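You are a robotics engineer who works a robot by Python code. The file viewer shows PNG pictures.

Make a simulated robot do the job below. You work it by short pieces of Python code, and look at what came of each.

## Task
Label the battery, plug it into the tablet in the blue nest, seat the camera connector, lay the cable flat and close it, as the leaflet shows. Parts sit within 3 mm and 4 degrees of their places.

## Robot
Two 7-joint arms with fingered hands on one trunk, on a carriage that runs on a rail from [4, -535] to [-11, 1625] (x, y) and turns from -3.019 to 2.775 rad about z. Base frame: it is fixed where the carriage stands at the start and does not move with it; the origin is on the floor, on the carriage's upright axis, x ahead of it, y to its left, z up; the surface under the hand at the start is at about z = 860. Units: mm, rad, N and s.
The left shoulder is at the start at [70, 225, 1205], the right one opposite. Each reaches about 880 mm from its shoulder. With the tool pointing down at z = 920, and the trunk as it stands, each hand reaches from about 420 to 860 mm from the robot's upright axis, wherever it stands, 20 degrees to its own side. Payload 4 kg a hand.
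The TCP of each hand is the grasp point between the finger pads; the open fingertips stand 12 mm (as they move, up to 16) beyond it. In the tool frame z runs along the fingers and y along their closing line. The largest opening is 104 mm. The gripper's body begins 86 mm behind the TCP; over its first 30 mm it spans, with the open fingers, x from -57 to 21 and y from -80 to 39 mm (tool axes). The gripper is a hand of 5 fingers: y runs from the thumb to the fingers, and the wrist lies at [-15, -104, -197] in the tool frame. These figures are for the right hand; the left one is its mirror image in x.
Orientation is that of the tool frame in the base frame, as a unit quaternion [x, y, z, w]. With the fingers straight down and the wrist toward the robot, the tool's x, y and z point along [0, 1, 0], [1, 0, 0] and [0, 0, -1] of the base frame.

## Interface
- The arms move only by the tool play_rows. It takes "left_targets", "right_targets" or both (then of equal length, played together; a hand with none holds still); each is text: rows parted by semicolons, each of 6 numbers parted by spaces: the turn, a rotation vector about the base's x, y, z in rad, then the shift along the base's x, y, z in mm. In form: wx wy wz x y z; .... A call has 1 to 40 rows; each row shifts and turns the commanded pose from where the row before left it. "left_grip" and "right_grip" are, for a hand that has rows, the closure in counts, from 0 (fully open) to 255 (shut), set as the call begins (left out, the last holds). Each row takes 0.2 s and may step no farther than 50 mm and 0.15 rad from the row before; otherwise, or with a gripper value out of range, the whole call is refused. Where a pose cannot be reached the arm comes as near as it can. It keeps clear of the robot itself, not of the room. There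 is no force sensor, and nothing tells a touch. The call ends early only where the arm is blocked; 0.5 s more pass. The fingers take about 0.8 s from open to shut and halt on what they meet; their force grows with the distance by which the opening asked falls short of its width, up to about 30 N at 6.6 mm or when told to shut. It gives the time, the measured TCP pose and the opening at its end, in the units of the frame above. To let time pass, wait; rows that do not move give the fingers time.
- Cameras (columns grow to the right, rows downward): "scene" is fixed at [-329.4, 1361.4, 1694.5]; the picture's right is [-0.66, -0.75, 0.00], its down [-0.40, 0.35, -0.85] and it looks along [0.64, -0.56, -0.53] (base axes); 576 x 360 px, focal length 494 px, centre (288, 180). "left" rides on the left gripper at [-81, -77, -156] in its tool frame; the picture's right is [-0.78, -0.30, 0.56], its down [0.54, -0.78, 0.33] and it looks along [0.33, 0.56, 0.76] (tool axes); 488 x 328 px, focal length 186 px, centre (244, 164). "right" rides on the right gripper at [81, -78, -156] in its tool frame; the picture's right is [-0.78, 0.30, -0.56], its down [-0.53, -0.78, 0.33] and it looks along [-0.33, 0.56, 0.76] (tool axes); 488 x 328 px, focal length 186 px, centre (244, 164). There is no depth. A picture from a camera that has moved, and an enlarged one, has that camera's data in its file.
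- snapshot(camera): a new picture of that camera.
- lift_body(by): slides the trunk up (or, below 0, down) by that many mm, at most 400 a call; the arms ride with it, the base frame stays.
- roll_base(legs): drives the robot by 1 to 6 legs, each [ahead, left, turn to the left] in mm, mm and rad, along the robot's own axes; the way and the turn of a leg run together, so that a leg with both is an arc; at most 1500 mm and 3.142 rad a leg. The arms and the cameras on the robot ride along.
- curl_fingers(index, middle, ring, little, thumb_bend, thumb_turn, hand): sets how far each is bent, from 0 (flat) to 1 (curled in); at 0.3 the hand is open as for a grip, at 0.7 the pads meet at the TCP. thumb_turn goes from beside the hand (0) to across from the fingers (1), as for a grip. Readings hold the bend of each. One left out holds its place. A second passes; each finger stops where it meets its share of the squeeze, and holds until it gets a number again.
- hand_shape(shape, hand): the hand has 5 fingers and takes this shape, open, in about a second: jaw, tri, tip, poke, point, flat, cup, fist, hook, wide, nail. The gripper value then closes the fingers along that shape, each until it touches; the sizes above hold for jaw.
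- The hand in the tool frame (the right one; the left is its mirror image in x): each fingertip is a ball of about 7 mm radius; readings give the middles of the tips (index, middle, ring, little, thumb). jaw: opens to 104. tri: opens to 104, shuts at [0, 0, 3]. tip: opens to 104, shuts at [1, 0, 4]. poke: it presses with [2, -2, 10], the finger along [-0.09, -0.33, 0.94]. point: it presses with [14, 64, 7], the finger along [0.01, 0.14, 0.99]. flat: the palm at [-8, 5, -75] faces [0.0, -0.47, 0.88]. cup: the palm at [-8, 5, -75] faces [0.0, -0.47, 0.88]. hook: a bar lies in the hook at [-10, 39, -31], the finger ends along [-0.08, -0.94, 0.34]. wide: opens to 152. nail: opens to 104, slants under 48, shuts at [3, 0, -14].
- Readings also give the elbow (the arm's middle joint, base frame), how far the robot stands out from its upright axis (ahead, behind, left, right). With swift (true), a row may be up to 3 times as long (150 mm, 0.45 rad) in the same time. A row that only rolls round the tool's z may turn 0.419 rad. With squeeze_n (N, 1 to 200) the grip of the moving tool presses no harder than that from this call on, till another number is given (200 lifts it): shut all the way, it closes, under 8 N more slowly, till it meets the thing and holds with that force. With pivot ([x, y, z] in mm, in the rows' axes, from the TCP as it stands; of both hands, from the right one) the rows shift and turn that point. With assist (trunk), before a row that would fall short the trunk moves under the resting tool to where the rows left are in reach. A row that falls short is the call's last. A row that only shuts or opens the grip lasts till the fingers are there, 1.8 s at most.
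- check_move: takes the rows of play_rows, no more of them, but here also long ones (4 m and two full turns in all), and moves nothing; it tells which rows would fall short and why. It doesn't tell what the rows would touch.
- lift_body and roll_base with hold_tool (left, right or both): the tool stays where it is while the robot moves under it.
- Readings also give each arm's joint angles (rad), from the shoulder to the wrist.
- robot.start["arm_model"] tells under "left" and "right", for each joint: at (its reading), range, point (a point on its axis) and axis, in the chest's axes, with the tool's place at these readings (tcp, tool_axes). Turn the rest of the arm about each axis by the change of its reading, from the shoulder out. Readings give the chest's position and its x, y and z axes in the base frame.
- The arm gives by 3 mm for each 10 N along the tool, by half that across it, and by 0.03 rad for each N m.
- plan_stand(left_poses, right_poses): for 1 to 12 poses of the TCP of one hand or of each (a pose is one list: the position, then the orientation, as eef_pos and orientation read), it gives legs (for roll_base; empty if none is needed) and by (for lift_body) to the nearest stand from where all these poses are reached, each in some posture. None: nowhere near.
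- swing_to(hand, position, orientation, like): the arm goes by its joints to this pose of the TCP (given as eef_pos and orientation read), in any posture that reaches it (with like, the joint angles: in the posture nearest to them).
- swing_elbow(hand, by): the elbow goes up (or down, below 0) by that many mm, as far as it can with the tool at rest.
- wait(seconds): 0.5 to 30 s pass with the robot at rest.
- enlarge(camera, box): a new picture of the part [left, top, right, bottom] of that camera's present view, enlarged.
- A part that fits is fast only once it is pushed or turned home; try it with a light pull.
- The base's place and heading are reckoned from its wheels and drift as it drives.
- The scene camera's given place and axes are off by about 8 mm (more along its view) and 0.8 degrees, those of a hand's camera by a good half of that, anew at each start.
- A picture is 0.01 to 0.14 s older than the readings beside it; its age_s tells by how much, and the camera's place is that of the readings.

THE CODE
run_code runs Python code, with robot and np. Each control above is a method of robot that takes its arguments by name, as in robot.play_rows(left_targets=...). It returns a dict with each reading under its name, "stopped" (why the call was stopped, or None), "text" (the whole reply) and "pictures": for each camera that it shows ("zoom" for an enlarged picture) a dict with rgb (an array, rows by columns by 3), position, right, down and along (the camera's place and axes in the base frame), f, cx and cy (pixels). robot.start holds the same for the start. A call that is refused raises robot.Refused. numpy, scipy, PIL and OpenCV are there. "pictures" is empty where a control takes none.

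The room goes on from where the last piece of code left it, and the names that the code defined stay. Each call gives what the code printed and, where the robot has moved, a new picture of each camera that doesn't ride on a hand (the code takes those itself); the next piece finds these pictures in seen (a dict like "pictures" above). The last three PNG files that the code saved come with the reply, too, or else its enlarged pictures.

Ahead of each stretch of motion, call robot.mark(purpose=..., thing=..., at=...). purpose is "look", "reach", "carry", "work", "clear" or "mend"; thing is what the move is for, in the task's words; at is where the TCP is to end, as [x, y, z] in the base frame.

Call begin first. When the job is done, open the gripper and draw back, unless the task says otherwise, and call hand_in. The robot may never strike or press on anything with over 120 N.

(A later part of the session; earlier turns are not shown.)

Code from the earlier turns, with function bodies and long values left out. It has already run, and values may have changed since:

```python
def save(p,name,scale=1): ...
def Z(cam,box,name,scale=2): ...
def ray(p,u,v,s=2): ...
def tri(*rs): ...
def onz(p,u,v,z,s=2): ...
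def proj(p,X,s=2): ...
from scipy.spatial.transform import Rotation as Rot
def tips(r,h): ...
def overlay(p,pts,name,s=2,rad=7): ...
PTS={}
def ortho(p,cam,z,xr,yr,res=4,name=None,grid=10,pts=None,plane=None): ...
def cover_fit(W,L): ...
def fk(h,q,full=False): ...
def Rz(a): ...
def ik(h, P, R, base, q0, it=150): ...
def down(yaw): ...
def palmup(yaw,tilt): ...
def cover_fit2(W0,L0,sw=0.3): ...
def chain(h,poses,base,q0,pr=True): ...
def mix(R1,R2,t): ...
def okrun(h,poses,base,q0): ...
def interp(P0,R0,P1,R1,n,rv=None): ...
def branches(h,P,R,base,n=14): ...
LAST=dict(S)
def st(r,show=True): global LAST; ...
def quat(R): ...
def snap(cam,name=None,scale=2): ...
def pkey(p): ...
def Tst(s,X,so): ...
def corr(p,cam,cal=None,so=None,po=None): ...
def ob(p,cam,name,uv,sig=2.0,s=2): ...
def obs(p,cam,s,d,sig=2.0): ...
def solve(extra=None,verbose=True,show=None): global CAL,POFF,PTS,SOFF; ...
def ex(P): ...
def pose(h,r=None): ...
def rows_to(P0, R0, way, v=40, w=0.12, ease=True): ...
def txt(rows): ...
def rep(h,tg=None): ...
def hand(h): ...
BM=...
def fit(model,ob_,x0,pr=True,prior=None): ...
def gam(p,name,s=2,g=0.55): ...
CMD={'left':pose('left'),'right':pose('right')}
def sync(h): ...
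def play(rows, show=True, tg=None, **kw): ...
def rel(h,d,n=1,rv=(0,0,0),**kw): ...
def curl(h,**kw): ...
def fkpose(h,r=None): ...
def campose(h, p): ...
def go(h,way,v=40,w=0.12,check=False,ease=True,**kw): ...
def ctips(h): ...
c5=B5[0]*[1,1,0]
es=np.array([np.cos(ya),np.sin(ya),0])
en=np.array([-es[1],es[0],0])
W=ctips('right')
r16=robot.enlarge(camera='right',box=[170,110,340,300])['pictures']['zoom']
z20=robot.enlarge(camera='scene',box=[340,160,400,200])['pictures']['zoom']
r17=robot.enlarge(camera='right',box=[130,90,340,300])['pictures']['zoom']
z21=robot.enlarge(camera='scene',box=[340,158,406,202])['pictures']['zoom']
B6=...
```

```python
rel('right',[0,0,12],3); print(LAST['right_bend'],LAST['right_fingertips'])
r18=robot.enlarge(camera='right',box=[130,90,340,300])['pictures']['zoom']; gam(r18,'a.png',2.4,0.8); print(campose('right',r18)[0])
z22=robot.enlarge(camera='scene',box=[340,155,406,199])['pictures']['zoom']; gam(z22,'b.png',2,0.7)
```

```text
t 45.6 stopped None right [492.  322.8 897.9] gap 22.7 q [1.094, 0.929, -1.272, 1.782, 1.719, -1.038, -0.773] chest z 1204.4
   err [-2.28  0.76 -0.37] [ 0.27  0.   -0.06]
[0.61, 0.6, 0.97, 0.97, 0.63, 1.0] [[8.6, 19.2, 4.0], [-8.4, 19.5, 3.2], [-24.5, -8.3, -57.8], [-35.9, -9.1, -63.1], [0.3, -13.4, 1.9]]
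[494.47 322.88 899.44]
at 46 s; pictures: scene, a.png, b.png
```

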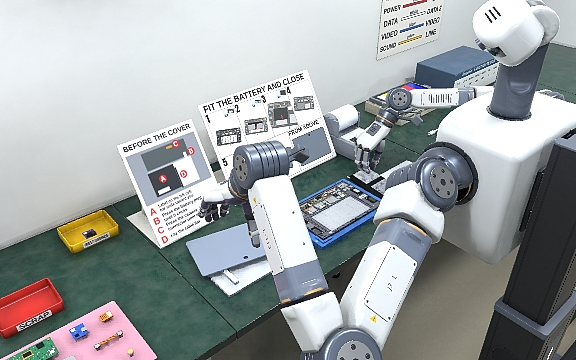

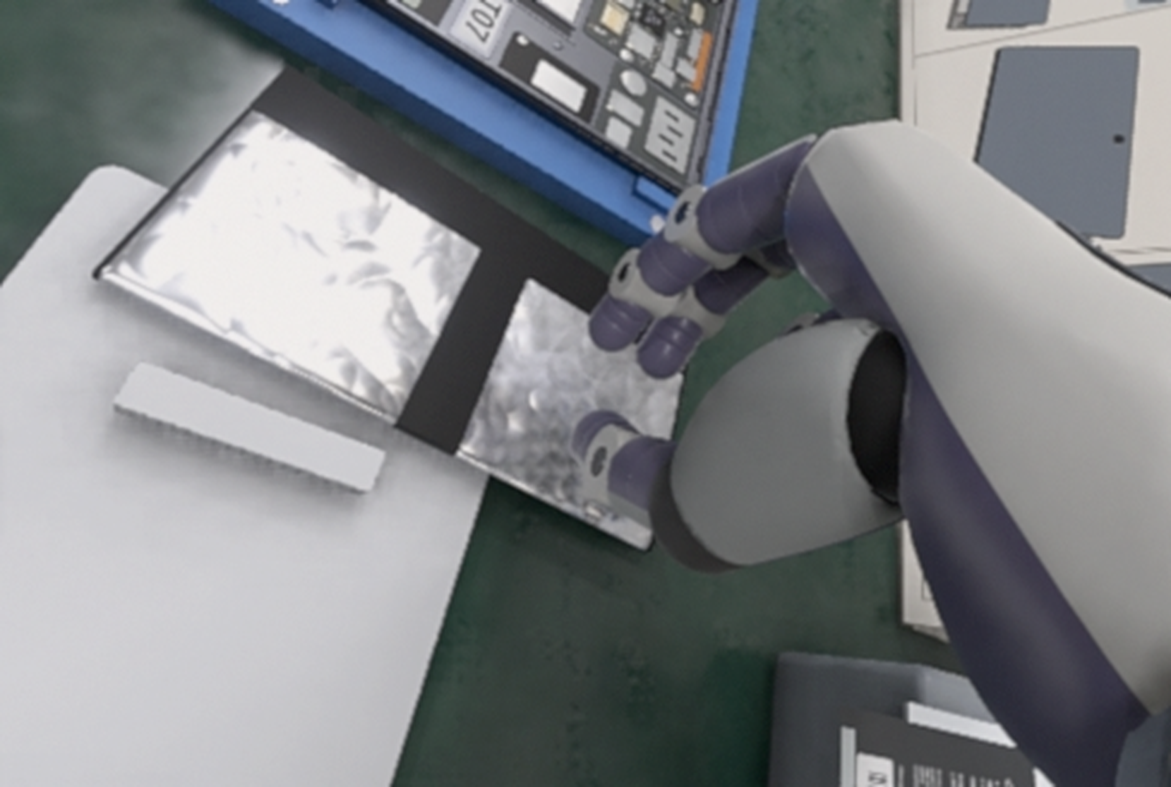

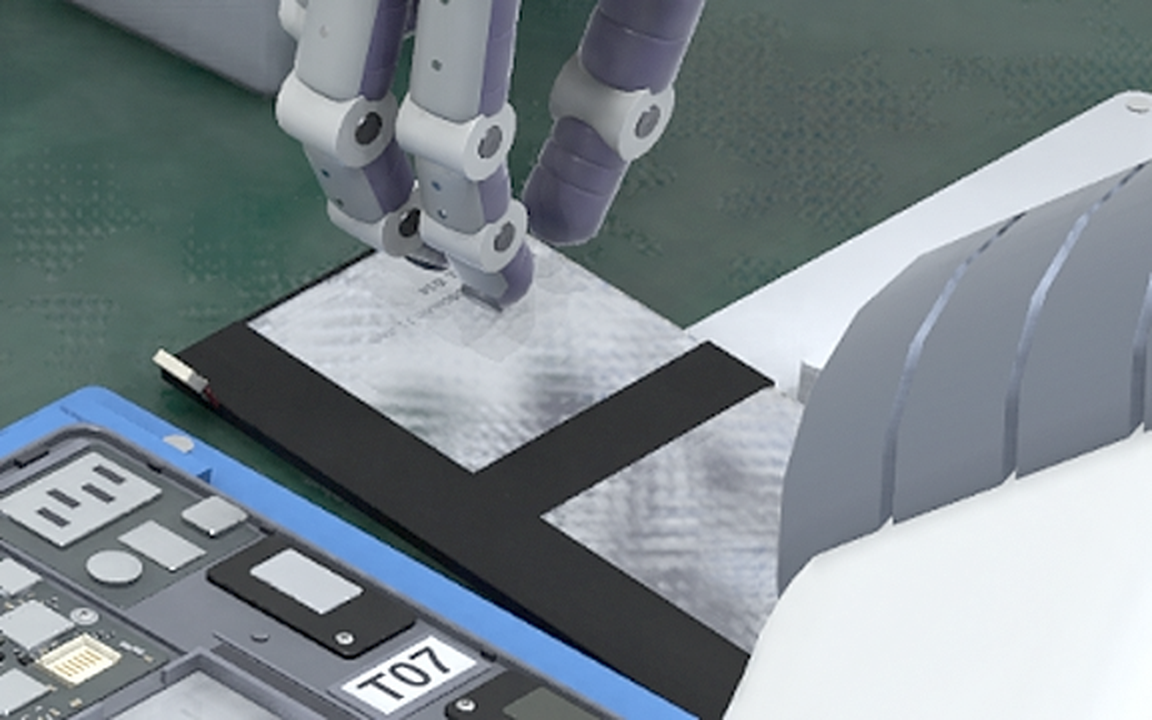

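```python
B7=fit(BM,[(corr(r18,'right'),2.4,{'TR':(93,274),'BR':(286,66),'T4':(482,248),'T3':(528,279),'T2':(394,426),'T1':(456,455),'CR':(251,110),'TL':(648,551)}),(corr(z22,'scene'),2,{'T3':(479,471),'T4':(540,517),'T1':(709,340),'T2':(775,382),'CL':(247,322)})],([450,338,869],Rz(-0.05)))
for n in ['BL','BR','TR','TL']: print(n,B7[0]+B7[1]@BM[n])
ortho(r18,'right',B7[0][2],(360,570),(250,430),5,'c.png',plane=lambda X,Y:B7[0][2]-((X-B7[0][0])*B7[1][0,2]+(Y-B7[0][1])*B7[1][1,2])/B7[1][2,2]);
z23=robot.enlarge(camera='scene',box=[352,155,382,175])['pictures']['zoom']; gam(z23,'b.png',2,0.7)
rz=robot.enlarge(camera='right',box=[230,170,310,250])['pictures']['zoom']; gam(rz,'a.png',2.4,0.6)
```

```text
c [453.9  339.68 869.28] ypr [-4.7  -0.44 -5.95] res px [-2. -0. -1.  0. -4.  3. -3.  1. -1. -2. -3. -1.  1.  0. -1. -0. -3. -0.  0. -4. -1.  0. -1. -1. -2. -0.]
BL [534.63 372.97 865.73]
BR [379.75 385.69 864.54]
TR [373.18 306.39 872.83]
TL [528.05 293.67 874.01]
at 46 s; pictures: c.png, b.png, a.png
```

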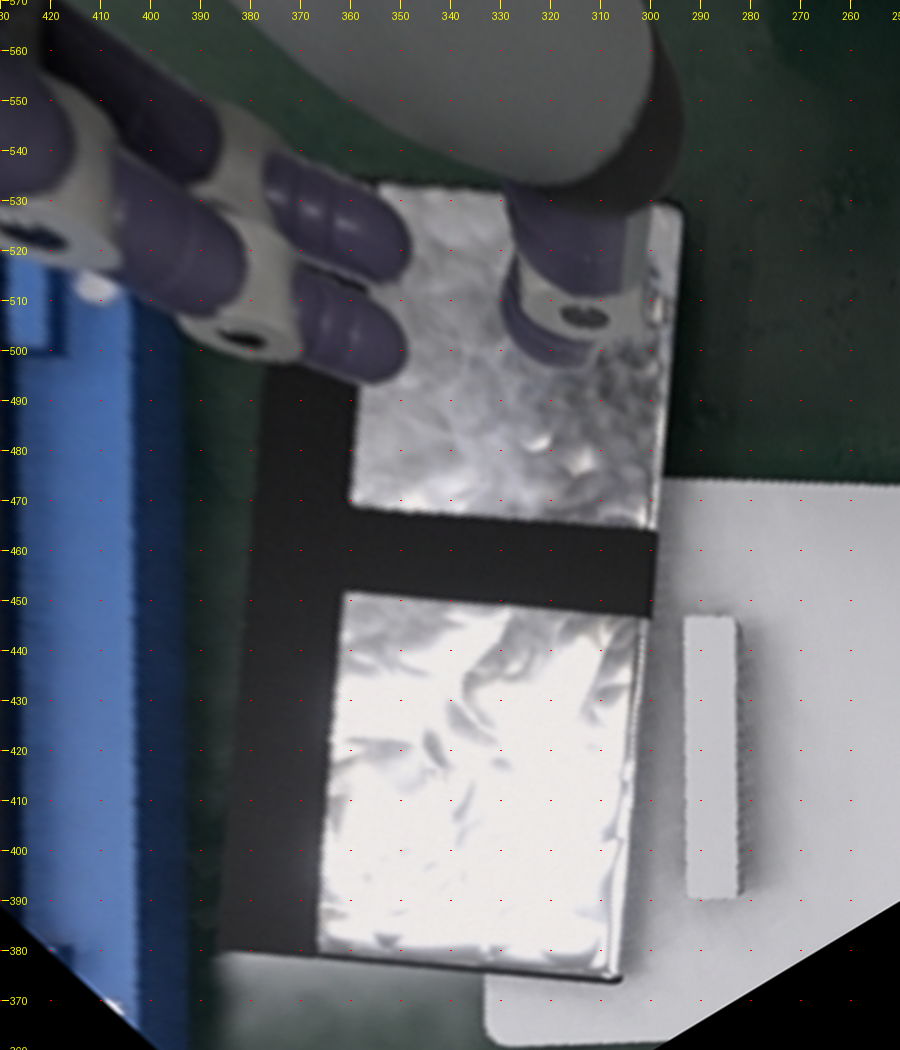

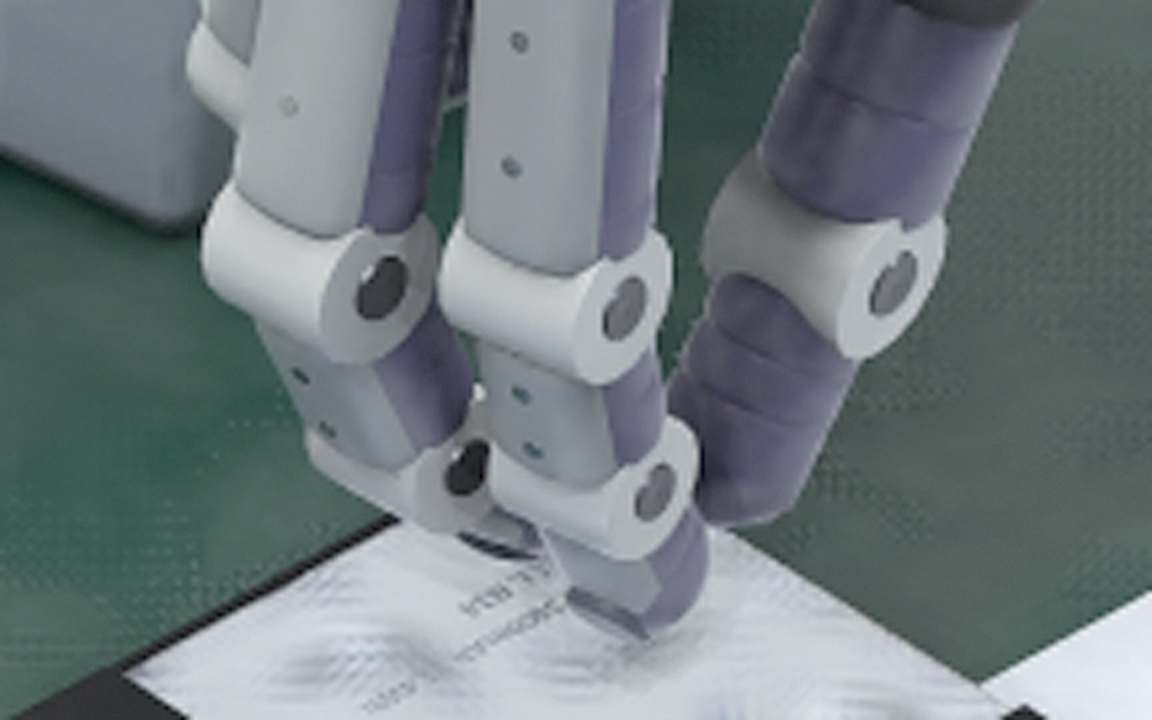

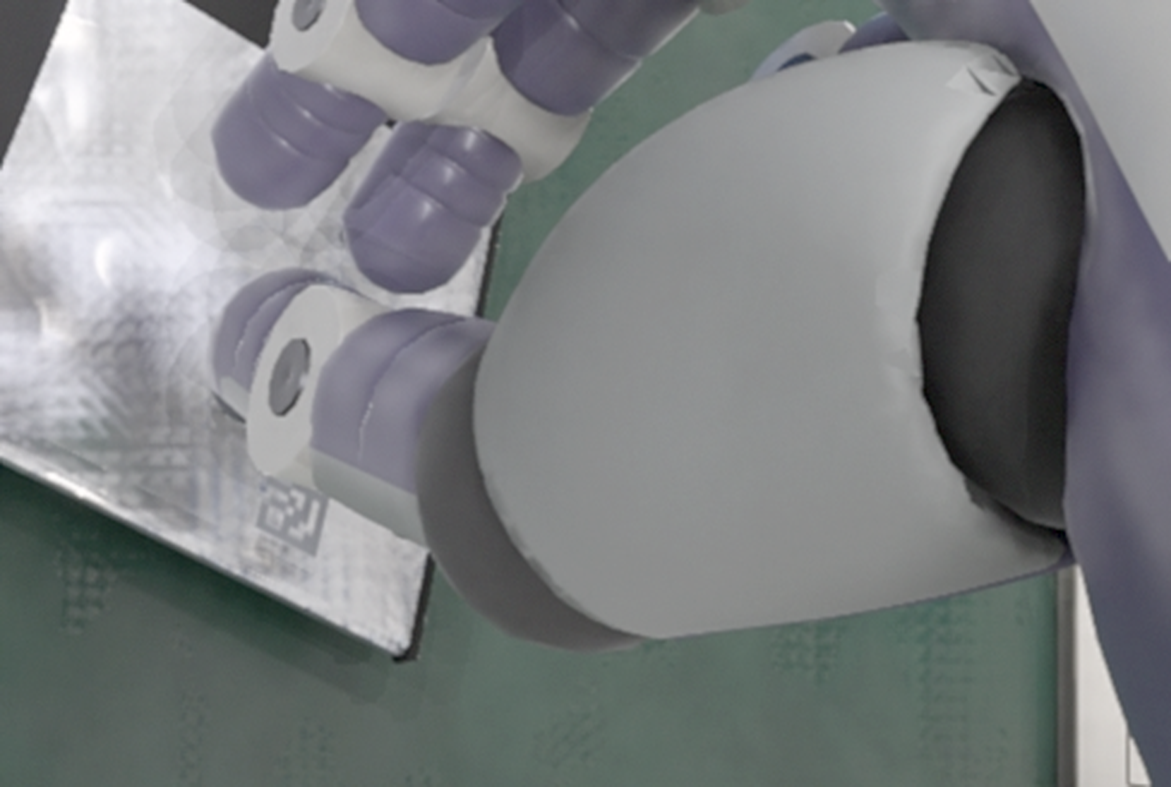

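```python
robot.mark(purpose='mend',thing='battery',at=[494,335,873])
c7,R7=B7
def bp(s,n,B=B7): return B[0]+B[1]@np.array([s,n,0])
Rg=down(85.3)@Rot.from_rotvec([np.radians(1.9),0,0]).as_matrix()
FTn=np.array([[9,49,4],[-9,50,3.7],[0,-49.5,2.8]])
tgt=bp(41,40)+7.9*np.array([np.sin(np.radians(4.7)),np.cos(np.radians(4.7)),0]); tgt[2]=868.0
Pg=tgt-Rg@(FTn[0]+FTn[1])/2; print(Pg,(FTn@Rg.T+Pg).round(1))
go('right',[(Pg+[0,0,16],Rg)],v=8,grip=48); print(LAST['right_bend'],LAST['right_fingertips']); W=ctips('right'); print(W.round(1))
r19=robot.enlarge(camera='right',box=[130,90,340,300])['pictures']['zoom']; overlay(corr(r19,'right'),W,'a.png',2.4); print(campose('right',r19)[0])
z24=robot.enlarge(camera='scene',box=[340,160,400,200])['pictures']['zoom']; overlay(corr(z24,'scene'),W,'b.png')
```

```text
[494.66 334.67 873.49] [[489.7 384.1 867.9]
 [507.7 383.6 868.1]
 [490.6 285.3 872.3]]
t 47.3 stopped None right [494.3 334.4 888.8] gap 85.8 q [1.107, 0.876, -1.297, 1.768, 1.669, -1.058, -0.742] chest z 1204.4
   err [-0.36 -0.27 -0.69] [ 0.07  0.03 -0.34]
[0.37, 0.38, 0.95, 0.96, 0.38, 0.98] [[8.9, 47.9, 2.9], [-9.0, 49.0, 3.5], [-24.7, -7.1, -55.5], [-35.6, -8.6, -61.5], [-0.1, -50.0, 2.7]]
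[[489.7 383.  885. ]
 [507.6 382.6 884.4]
 [518.8 327.4 945.2]
 [529.6 325.2 951.2]
 [490.7 284.8 888.4]]
0 648.4 245.8 23.0
1 691.9 275.3 22.3
2 855.1 429.9 33.0
3 912.0 456.0 33.4
4 558.2 586.0 30.2
[493.41 333.76 889.43]
0 336.2 339.0 41.4
1 259.6 298.2 41.1
2 457.7 -142.6 41.0
3 422.1 -201.0 40.9
4 716.9 120.6 40.0
at 47 s; pictures: scene, a.png, b.png
```

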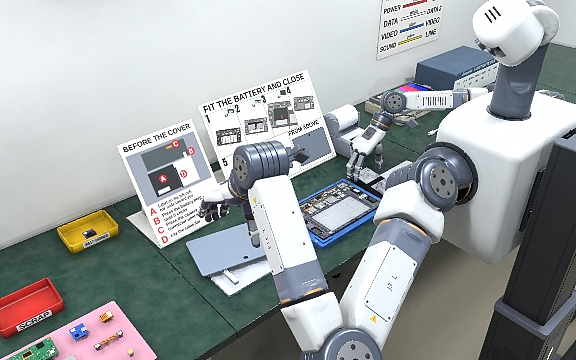

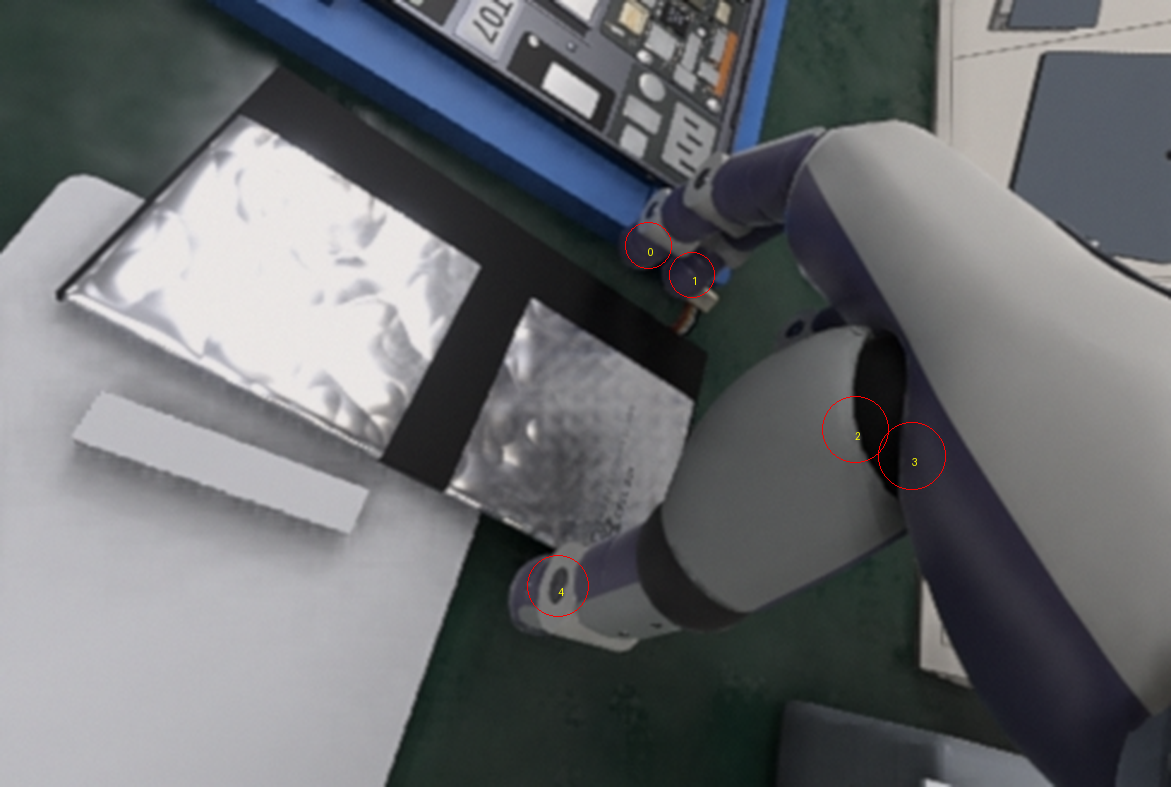

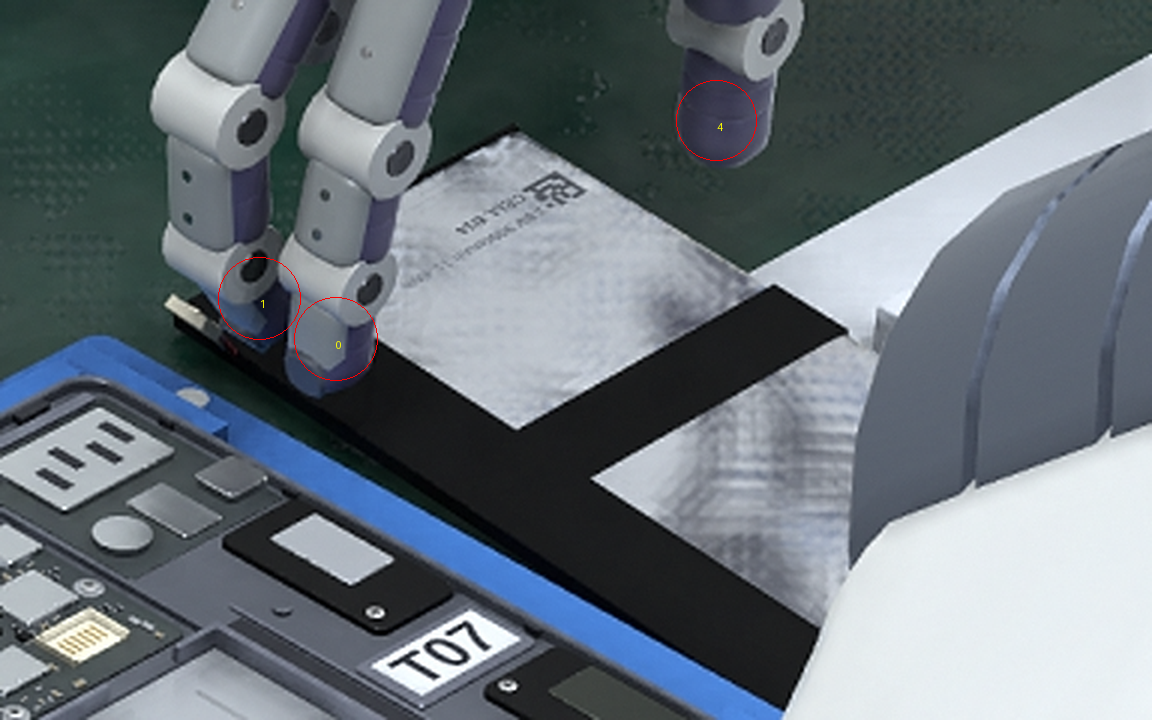

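```python
Pg=Pg+[0.3,1.0,-0.3]
go('right',[(Pg,Rg)],v=6); print(LAST['right_bend'],LAST['right_fingertips']); W=ctips('right'); print(W.round(1))
r20=robot.enlarge(camera='right',box=[130,90,340,300])['pictures']['zoom']; overlay(corr(r20,'right'),W,'a.png',2.4); print(campose('right',r20)[0])
z25=robot.enlarge(camera='scene',box=[340,160,400,200])['pictures']['zoom']; gam(z25,'b.png',2,0.7)
```

```text
t 48.3 stopped None right [495.5 334.1 873.6] gap 85.8 q [1.105, 0.871, -1.335, 1.751, 1.67, -1.023, -0.761] chest z 1203.5
   err [ 0.54 -1.57  0.41] [ 0.07  0.03 -0.23]
[0.37, 0.38, 0.95, 0.96, 0.38, 0.98] [[8.9, 47.9, 2.9], [-9.0, 49.0, 3.5], [-24.7, -7.1, -55.5], [-35.6, -8.6, -61.5], [-0.1, -50.0, 2.7]]
[[490.  384.  868.7]
 [507.9 383.6 868.1]
 [519.1 328.4 928.9]
 [529.9 326.2 934.9]
 [491.  285.8 872.1]]
0 644.2 246.4 23.1
1 687.9 276.0 22.4
2 850.2 430.9 33.1
3 907.3 457.2 33.6
4 551.8 587.9 30.4
[495.07 335.14 873.03]
at 48 s; pictures: scene, a.png, b.png
```

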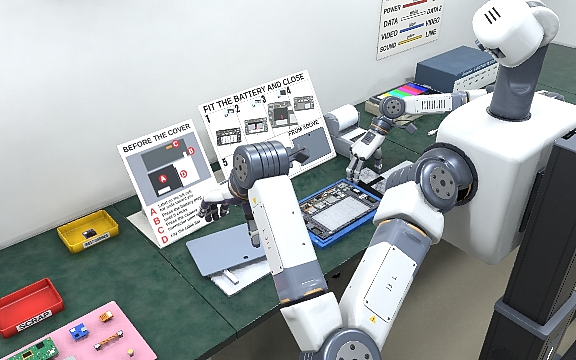

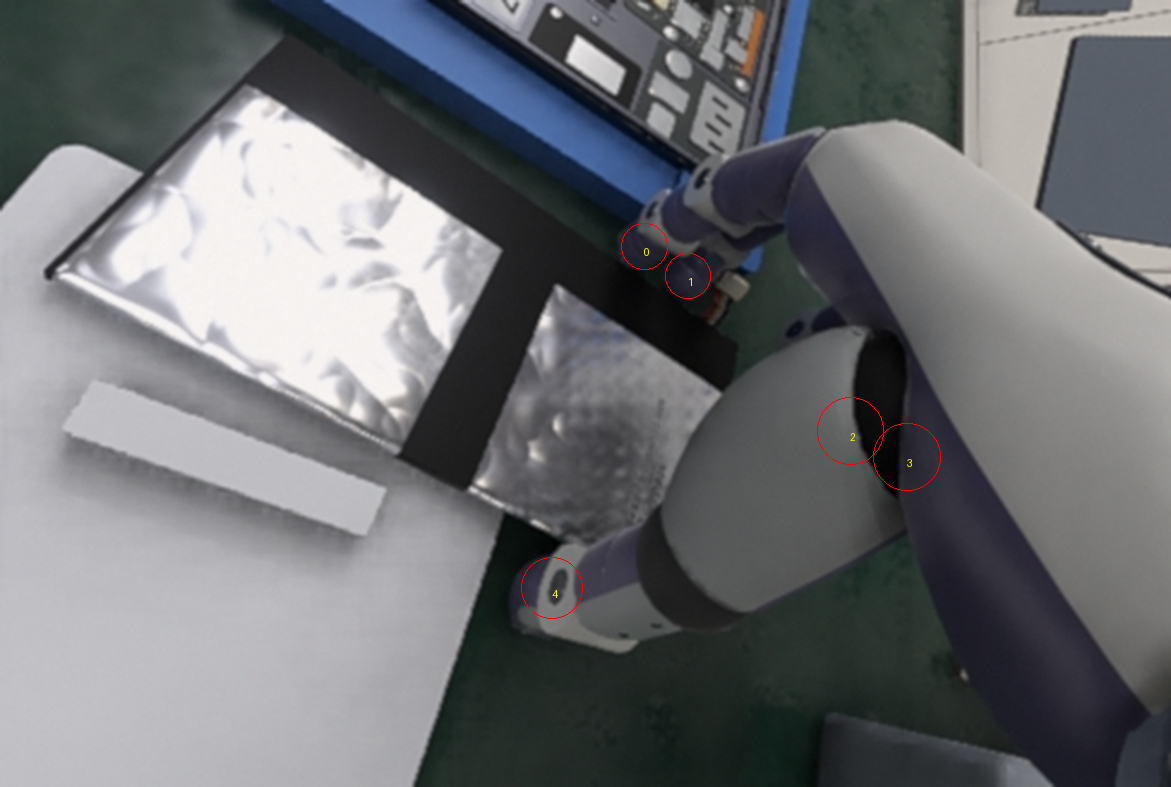

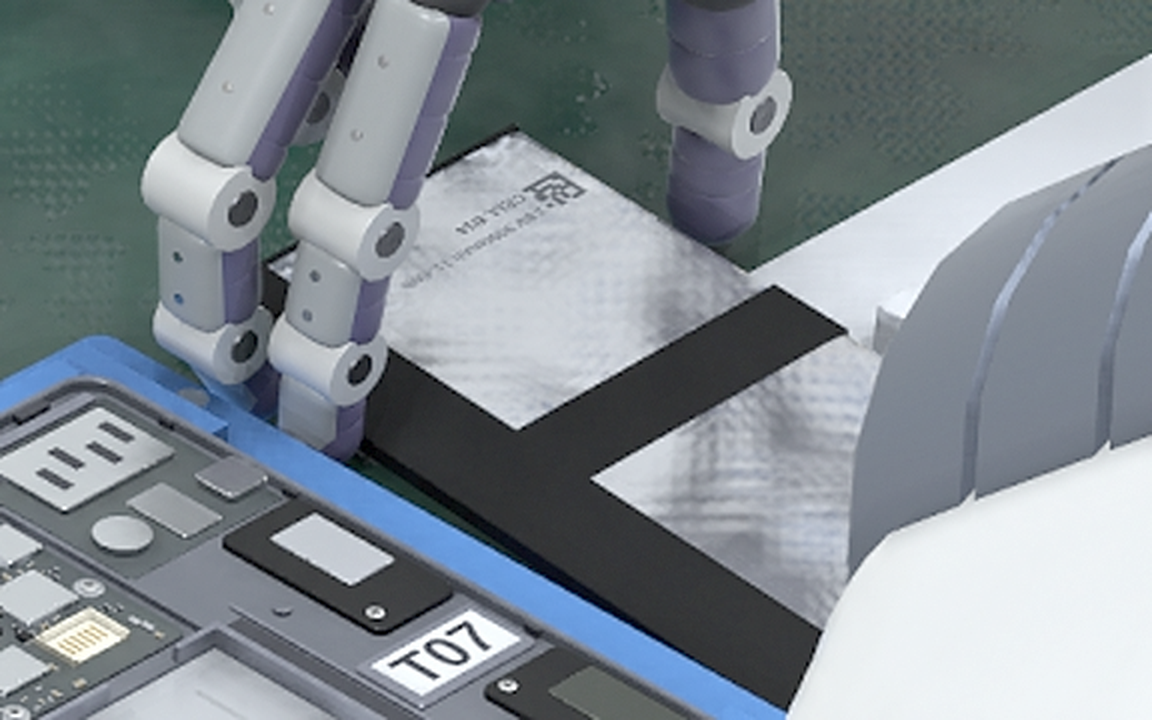

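```python
rel('right',[0,0,0],1,grip=255,squeeze_n=8); print(LAST['right_bend'],LAST['right_fingertips']); W=ctips('right'); print(W.round(1),((W-c7)@R7).round(1))
r21=robot.enlarge(camera='right',box=[130,90,340,300])['pictures']['zoom']; gam(r21,'a.png',2.4,0.8)
z26=robot.enlarge(camera='scene',box=[340,160,400,200])['pictures']['zoom']; gam(z26,'b.png',2,0.7)
```

```text
t 49.3 stopped None right [494.4 334.4 874.6] gap 75.8 q [1.105, 0.873, -1.333, 1.751, 1.672, -1.021, -0.761] chest z 1203.5
   err [-0.56 -1.27  1.41] [ 0.19  0.14 -0.35]
[0.42, 0.42, 0.96, 0.97, 0.4, 0.99] [[9.2, 44.0, 4.3], [-9.5, 44.2, 3.8], [-24.7, -7.1, -55.5], [-35.9, -8.0, -61.5], [0.2, -45.1, 3.1]]
[[489.4 380.1 867.4]
 [508.  378.8 867.9]
 [519.1 328.4 928.9]
 [530.2 326.8 934.9]
 [491.1 290.7 871.6]] [[ 32.   43.2   2.4]
 [ 50.7  43.4   2.8]
 [ 66.4 -12.   58.2]
 [ 77.6 -13.3  64. ]
 [ 41.1 -45.8  -2.8]]
at 49 s; pictures: scene, a.png, b.png
```

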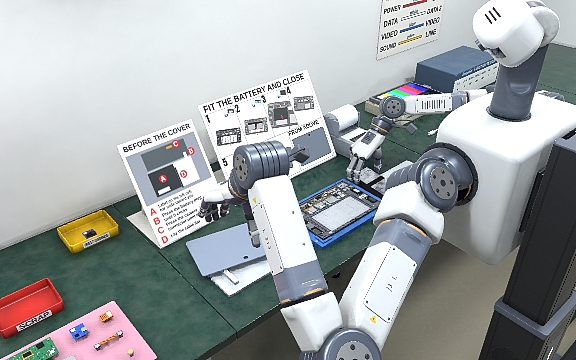

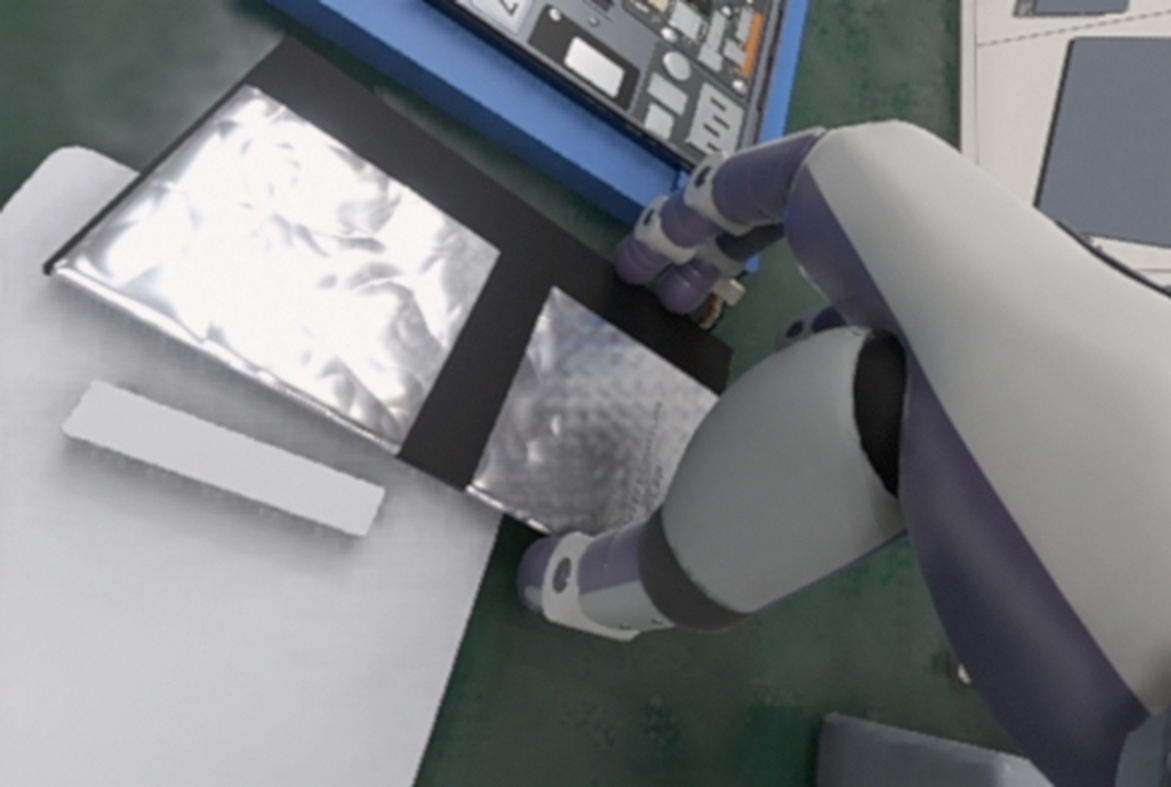

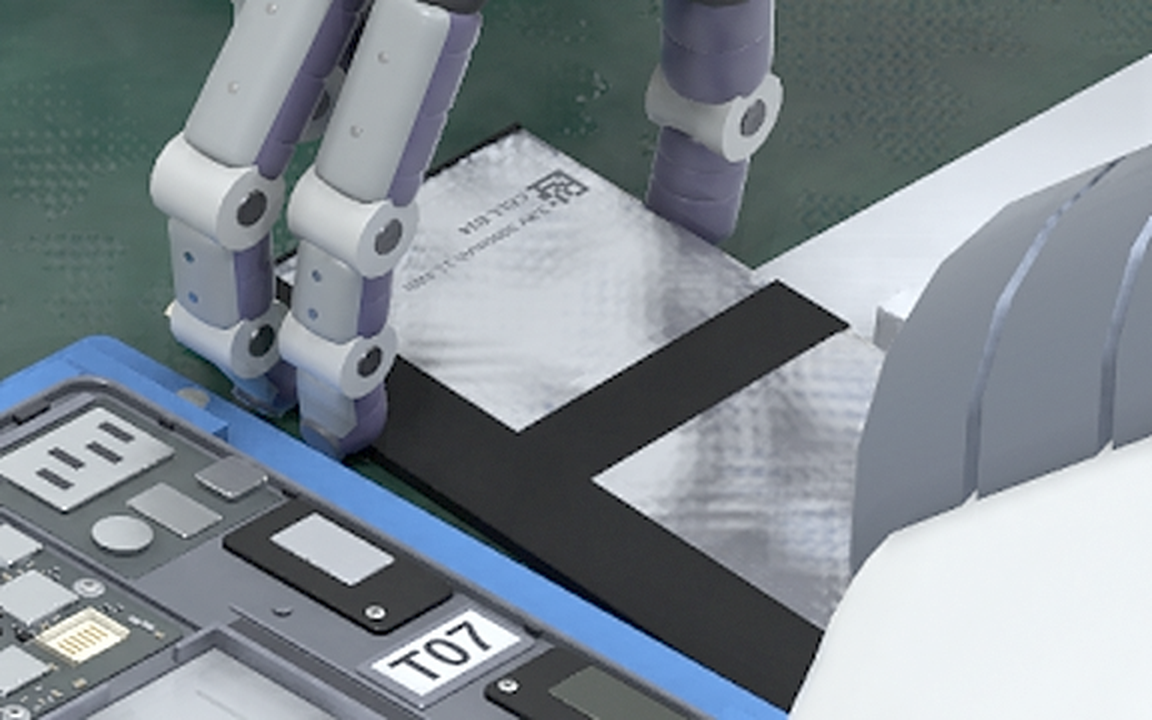

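```python
P,R=CMD['right']
c1=np.array([471,330.4,870.3]); R1=Rz(np.radians(-6))
dR=R1@R7.T; P1=c1+dR@(P-c7); print(P1-P,(c1+(W-c7)@dR.T).round(1))
go('right',[(P1,dR@R)],v=4,w=0.03); print(LAST['right_bend'],LAST['right_fingertips'])
r22=robot.enlarge(camera='right',box=[130,90,340,300])['pictures']['zoom']; gam(r22,'a.png',2.4,0.8)
z27=robot.enlarge(camera='scene',box=[340,160,400,200])['pictures']['zoom']; gam(z27,'b.png',2,0.7)
ortho(r22,'right',869.4,(360,570),(250,430),5,'c.png');
```

```text
[ 16.99 -10.58   0.62] [[507.4 370.  872.7]
 [526.  368.2 873.1]
 [535.8 311.5 928.5]
 [546.8 309.1 934.3]
 [507.  280.6 867.5]]
t 51.2 stopped None right [511.  322.6 874.2] gap 60.2 q [1.054, 0.89, -1.272, 1.67, 1.792, -0.993, -0.901] chest z 1202.1
   err [-0.94 -2.48  0.39] [-0.16  0.14 -0.33]
[0.47, 0.48, 1.0, 1.0, 0.46, 1.0] [[8.4, 37.1, 3.7], [-9.0, 36.3, 3.1], [-24.5, -5.3, -66.5], [-37.6, -5.2, -70.7], [-0.2, -36.3, 2.4]]
at 51 s; pictures: scene, a.png, b.png, c.png
```

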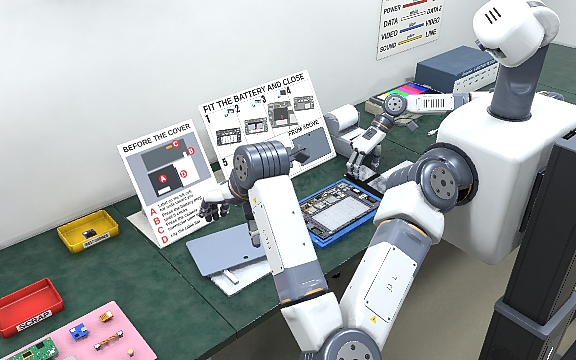

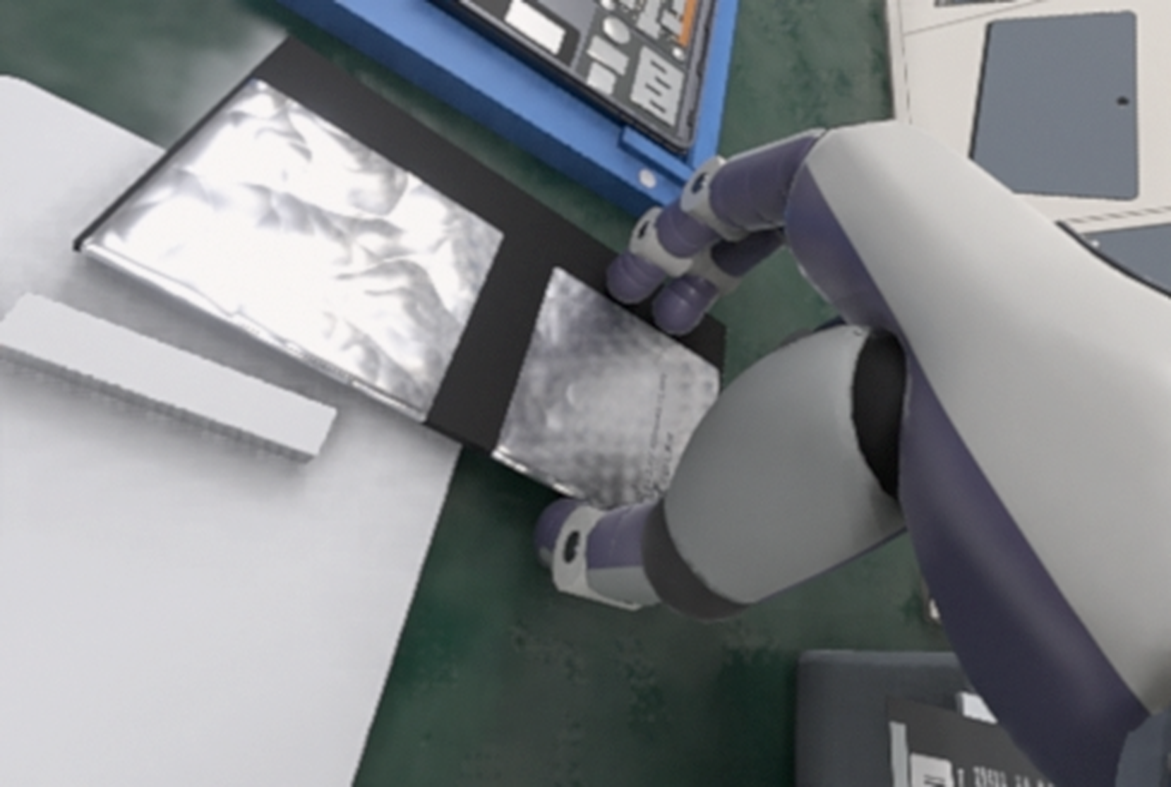

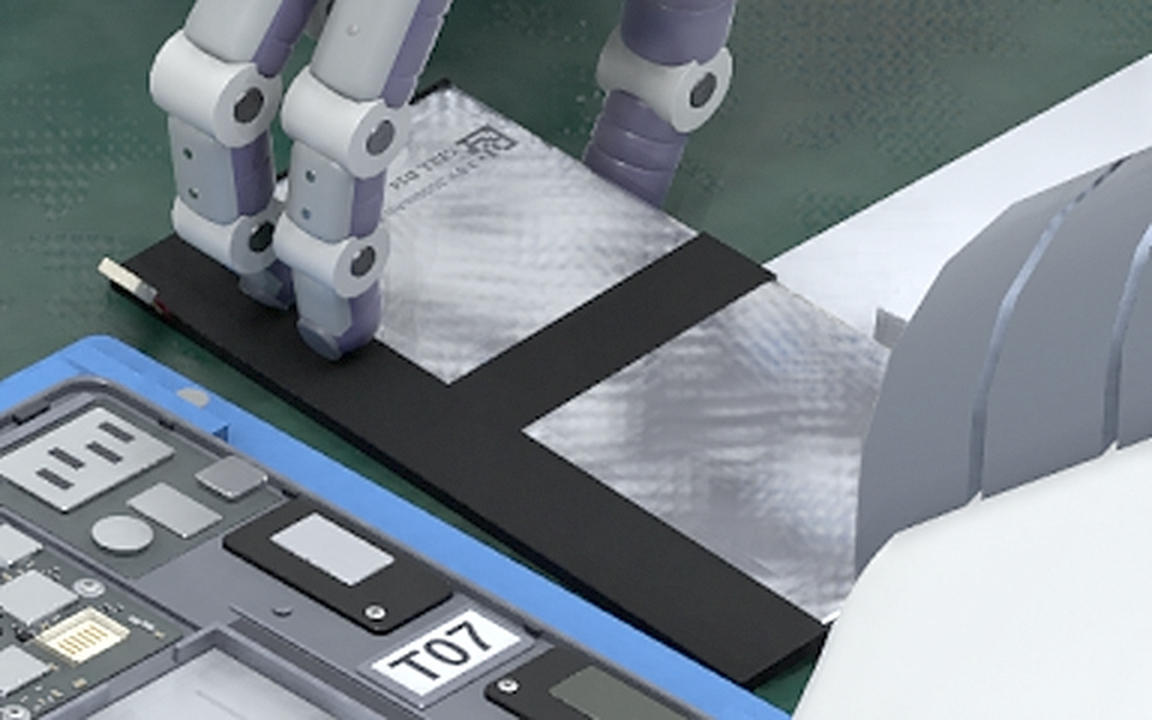

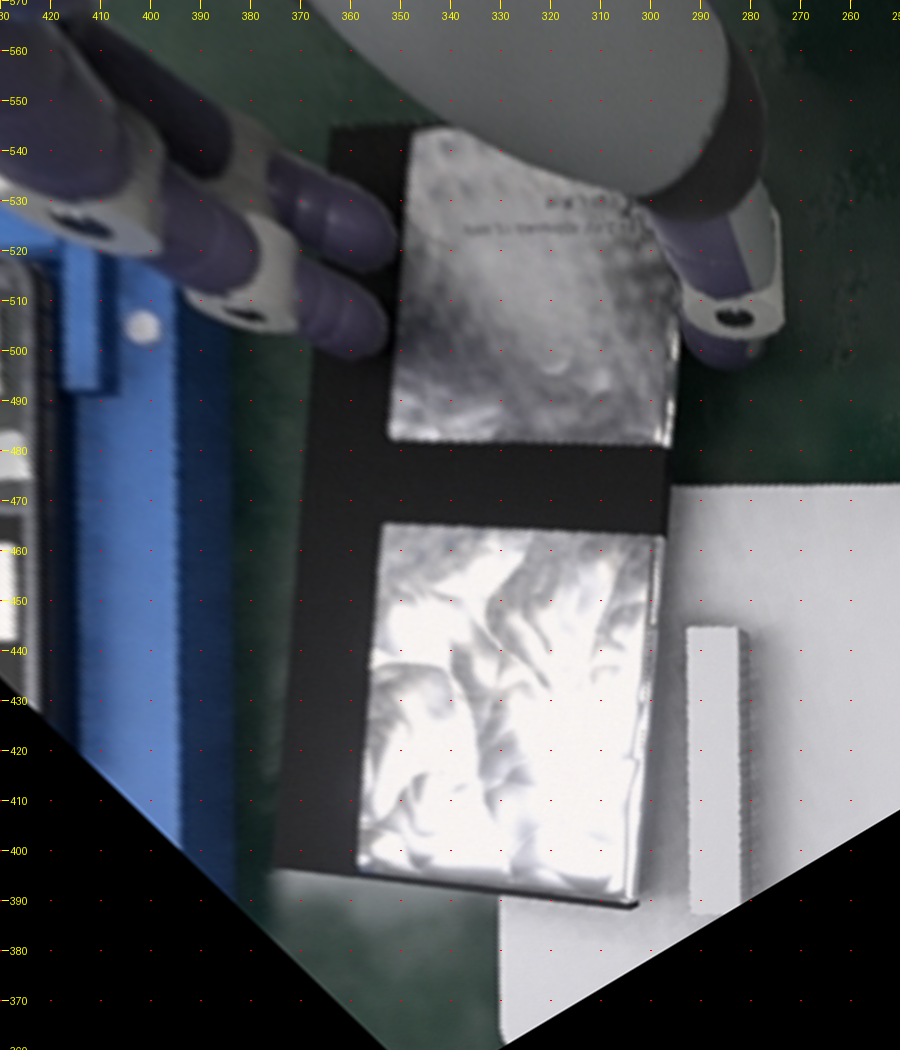

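```python
P,R=CMD['right']
Rn=down(85)@Rot.from_rotvec([np.radians(0.0),0,0]).as_matrix()
play({'right':[np.r_[0,0,0,0,0,1.5],np.zeros(6)]},right_grip=40,show=False)
go('right',[(P+[-3,2,14],Rn)],v=6); print(LAST['right_bend'],LAST['right_fingertips'])
r23=robot.enlarge(camera='right',box=[130,90,340,300])['pictures']['zoom']; gam(r23,'a.png',2.4,0.8)
z28=robot.enlarge(camera='scene',box=[340,160,400,200])['pictures']['zoom']; gam(z28,'b.png',2,0.7)
```

```text
t 53.4 stopped None right [509.  325.5 888. ] gap 88.1 q [1.11, 0.878, -1.293, 1.709, 1.728, -1.049, -0.817] chest z 1204.0
   err [ 0.06 -1.58  0.19] [-0.   -0.11 -0.16]
[0.37, 0.36, 0.95, 0.96, 0.37, 0.98] [[9.1, 50.0, 3.9], [-8.4, 50.7, 4.4], [-25.0, -6.7, -55.8], [-37.1, -7.7, -62.1], [0.6, -51.8, 2.9]]
at 53 s; pictures: scene, a.png, b.png
```

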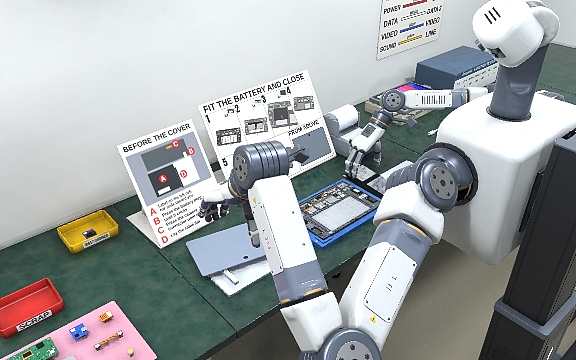

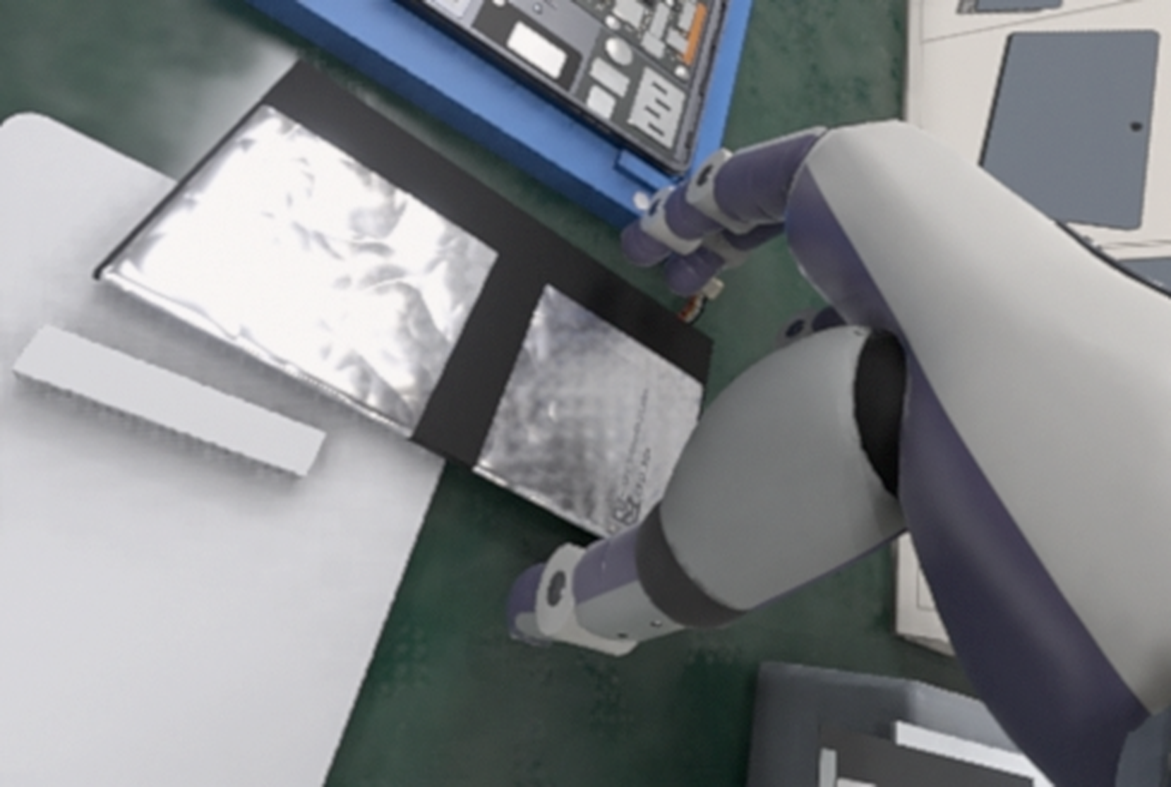

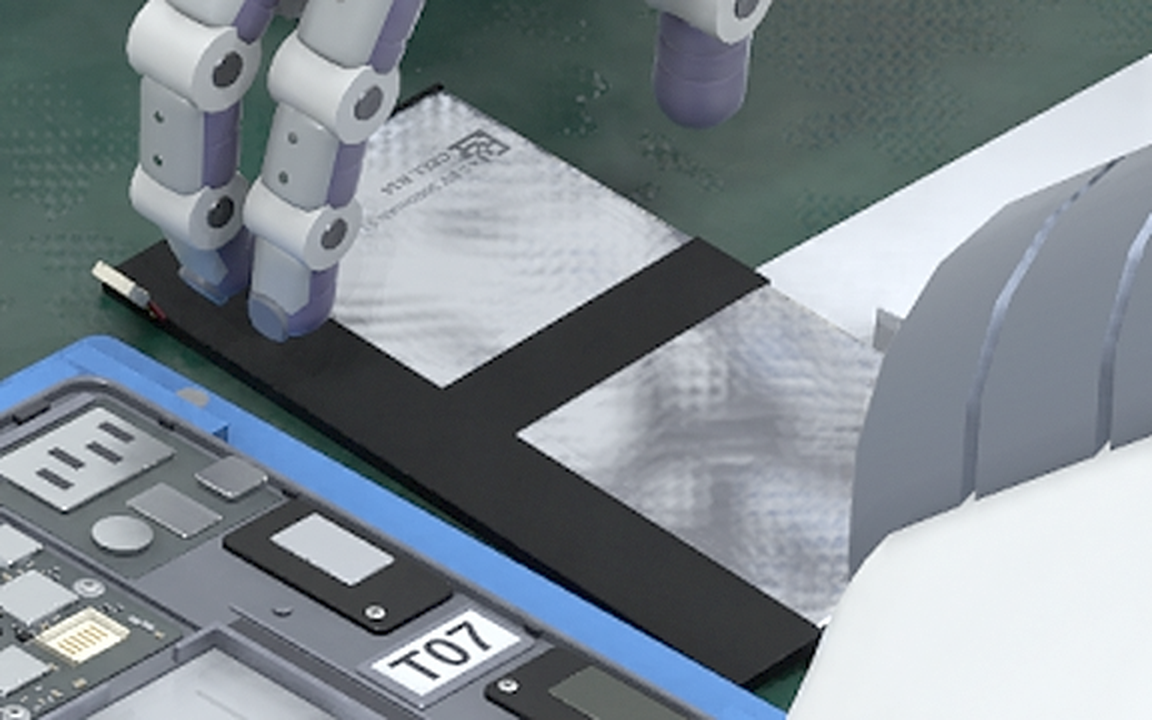

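```python
B8=fit(BM,[(corr(r23,'right'),2.4,{'TR':(93,275),'BR':(301,58),'T4':(499,256),'T3':(547,284),'T2':(408,439),'T1':(472,470),'CR':(264,104),'BL':(714,339),'CL':(703,384)}),(corr(z28,'scene'),2,{'T3':(443,388),'T4':(516,435),'T1':(698,236),'T2':(770,281),'TL':(440,84),'CR':(822,626)})],([470,338,869],Rz(-0.05)))
for n in ['BL','BR','TR','TL']: print(n,B8[0]+B8[1]@BM[n])
print(proj(corr(r23,'right'),PTS['nscrew fr'],2.4),'seen (641,201)', proj(corr(r23,'right'),[447.5,291.5,873.4],2.4),'seen (327,433)',proj(corr(r23,'right'),PTS['bar'],2.4),'seen (305,475)')
print(campose('right',r23)[0],CMD['right'][0])
qs=corr(z28,'scene'); print('plate far edge',onz(qs,900,190,865.6),onz(qs,900,190,866))
```

```text
c [471.1  339.08 869.15] ypr [-4.1  -0.02 -7.38] res px [ 4. -1. -1.  2.  0. -2.  0.  1.  6. -2.  4. -2.  2.  1.  1.  1.  1.  1.  4.  1.  1. -2.  1.  3.  1.  1. -1.  0.  2. -0.]
BL [551.44 373.09 864.04]
BR [396.44 384.2  863.99]
TR [390.76 305.07 874.26]
TL [545.77 293.96 874.31]
[644.11 205.28] seen (641,201) [332.38 444.43] seen (327,433) [310.47 484.73] seen (305,475)
[508.7  327.69 888.57] [508.94 327.08 887.81]
plate far edge [476.98 248.02 865.6 ] [476.6  248.56 866.  ]
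at 53 s; pictures: none, as the robot has not moved
```

```python
robot.mark(purpose='mend',thing='battery',at=[490,325,872])
FT=np.array(LAST['right_fingertips'])
Rg=down(87)
Pg=np.array([484.5,384.6,867.9])-Rg@FT[0]; print(Pg,(FT@Rg.T+Pg).round(1))
go('right',[(Pg+[0,0,13],Rg),(Pg,Rg)],v=[12,6]); print(LAST['right_bend'],LAST['right_fingertips'])
z29=robot.enlarge(camera='scene',box=[340,160,400,200])['pictures']['zoom']; overlay(corr(z29,'scene'),ctips('right'),'b.png')
```

```text
[490.97 334.19 871.8 ] [[484.5 384.6 867.9]
 [502.  384.4 867.4]
 [515.6 326.2 927.6]
 [527.6 324.6 933.9]
 [487.7 282.5 868.9]]
t 54.9 stopped None right [490.1 333.9 873.1] gap 88.1 q [1.072, 0.885, -1.304, 1.752, 1.703, -1.023, -0.826] chest z 1204.0
   err [-0.87 -0.29  1.3 ] [ 0.11 -0.   -0.21]
[0.37, 0.36, 0.95, 0.96, 0.37, 0.98] [[9.1, 50.0, 3.9], [-8.4, 50.7, 4.4], [-25.0, -6.7, -55.8], [-37.1, -7.7, -62.1], [0.6, -51.8, 2.9]]
0 345.2 439.6 41.3
1 269.9 398.9 41.0
2 468.4 -48.7 40.8
3 425.4 -110.1 40.6
4 727.8 217.7 39.8
at 55 s; pictures: scene, b.png
```

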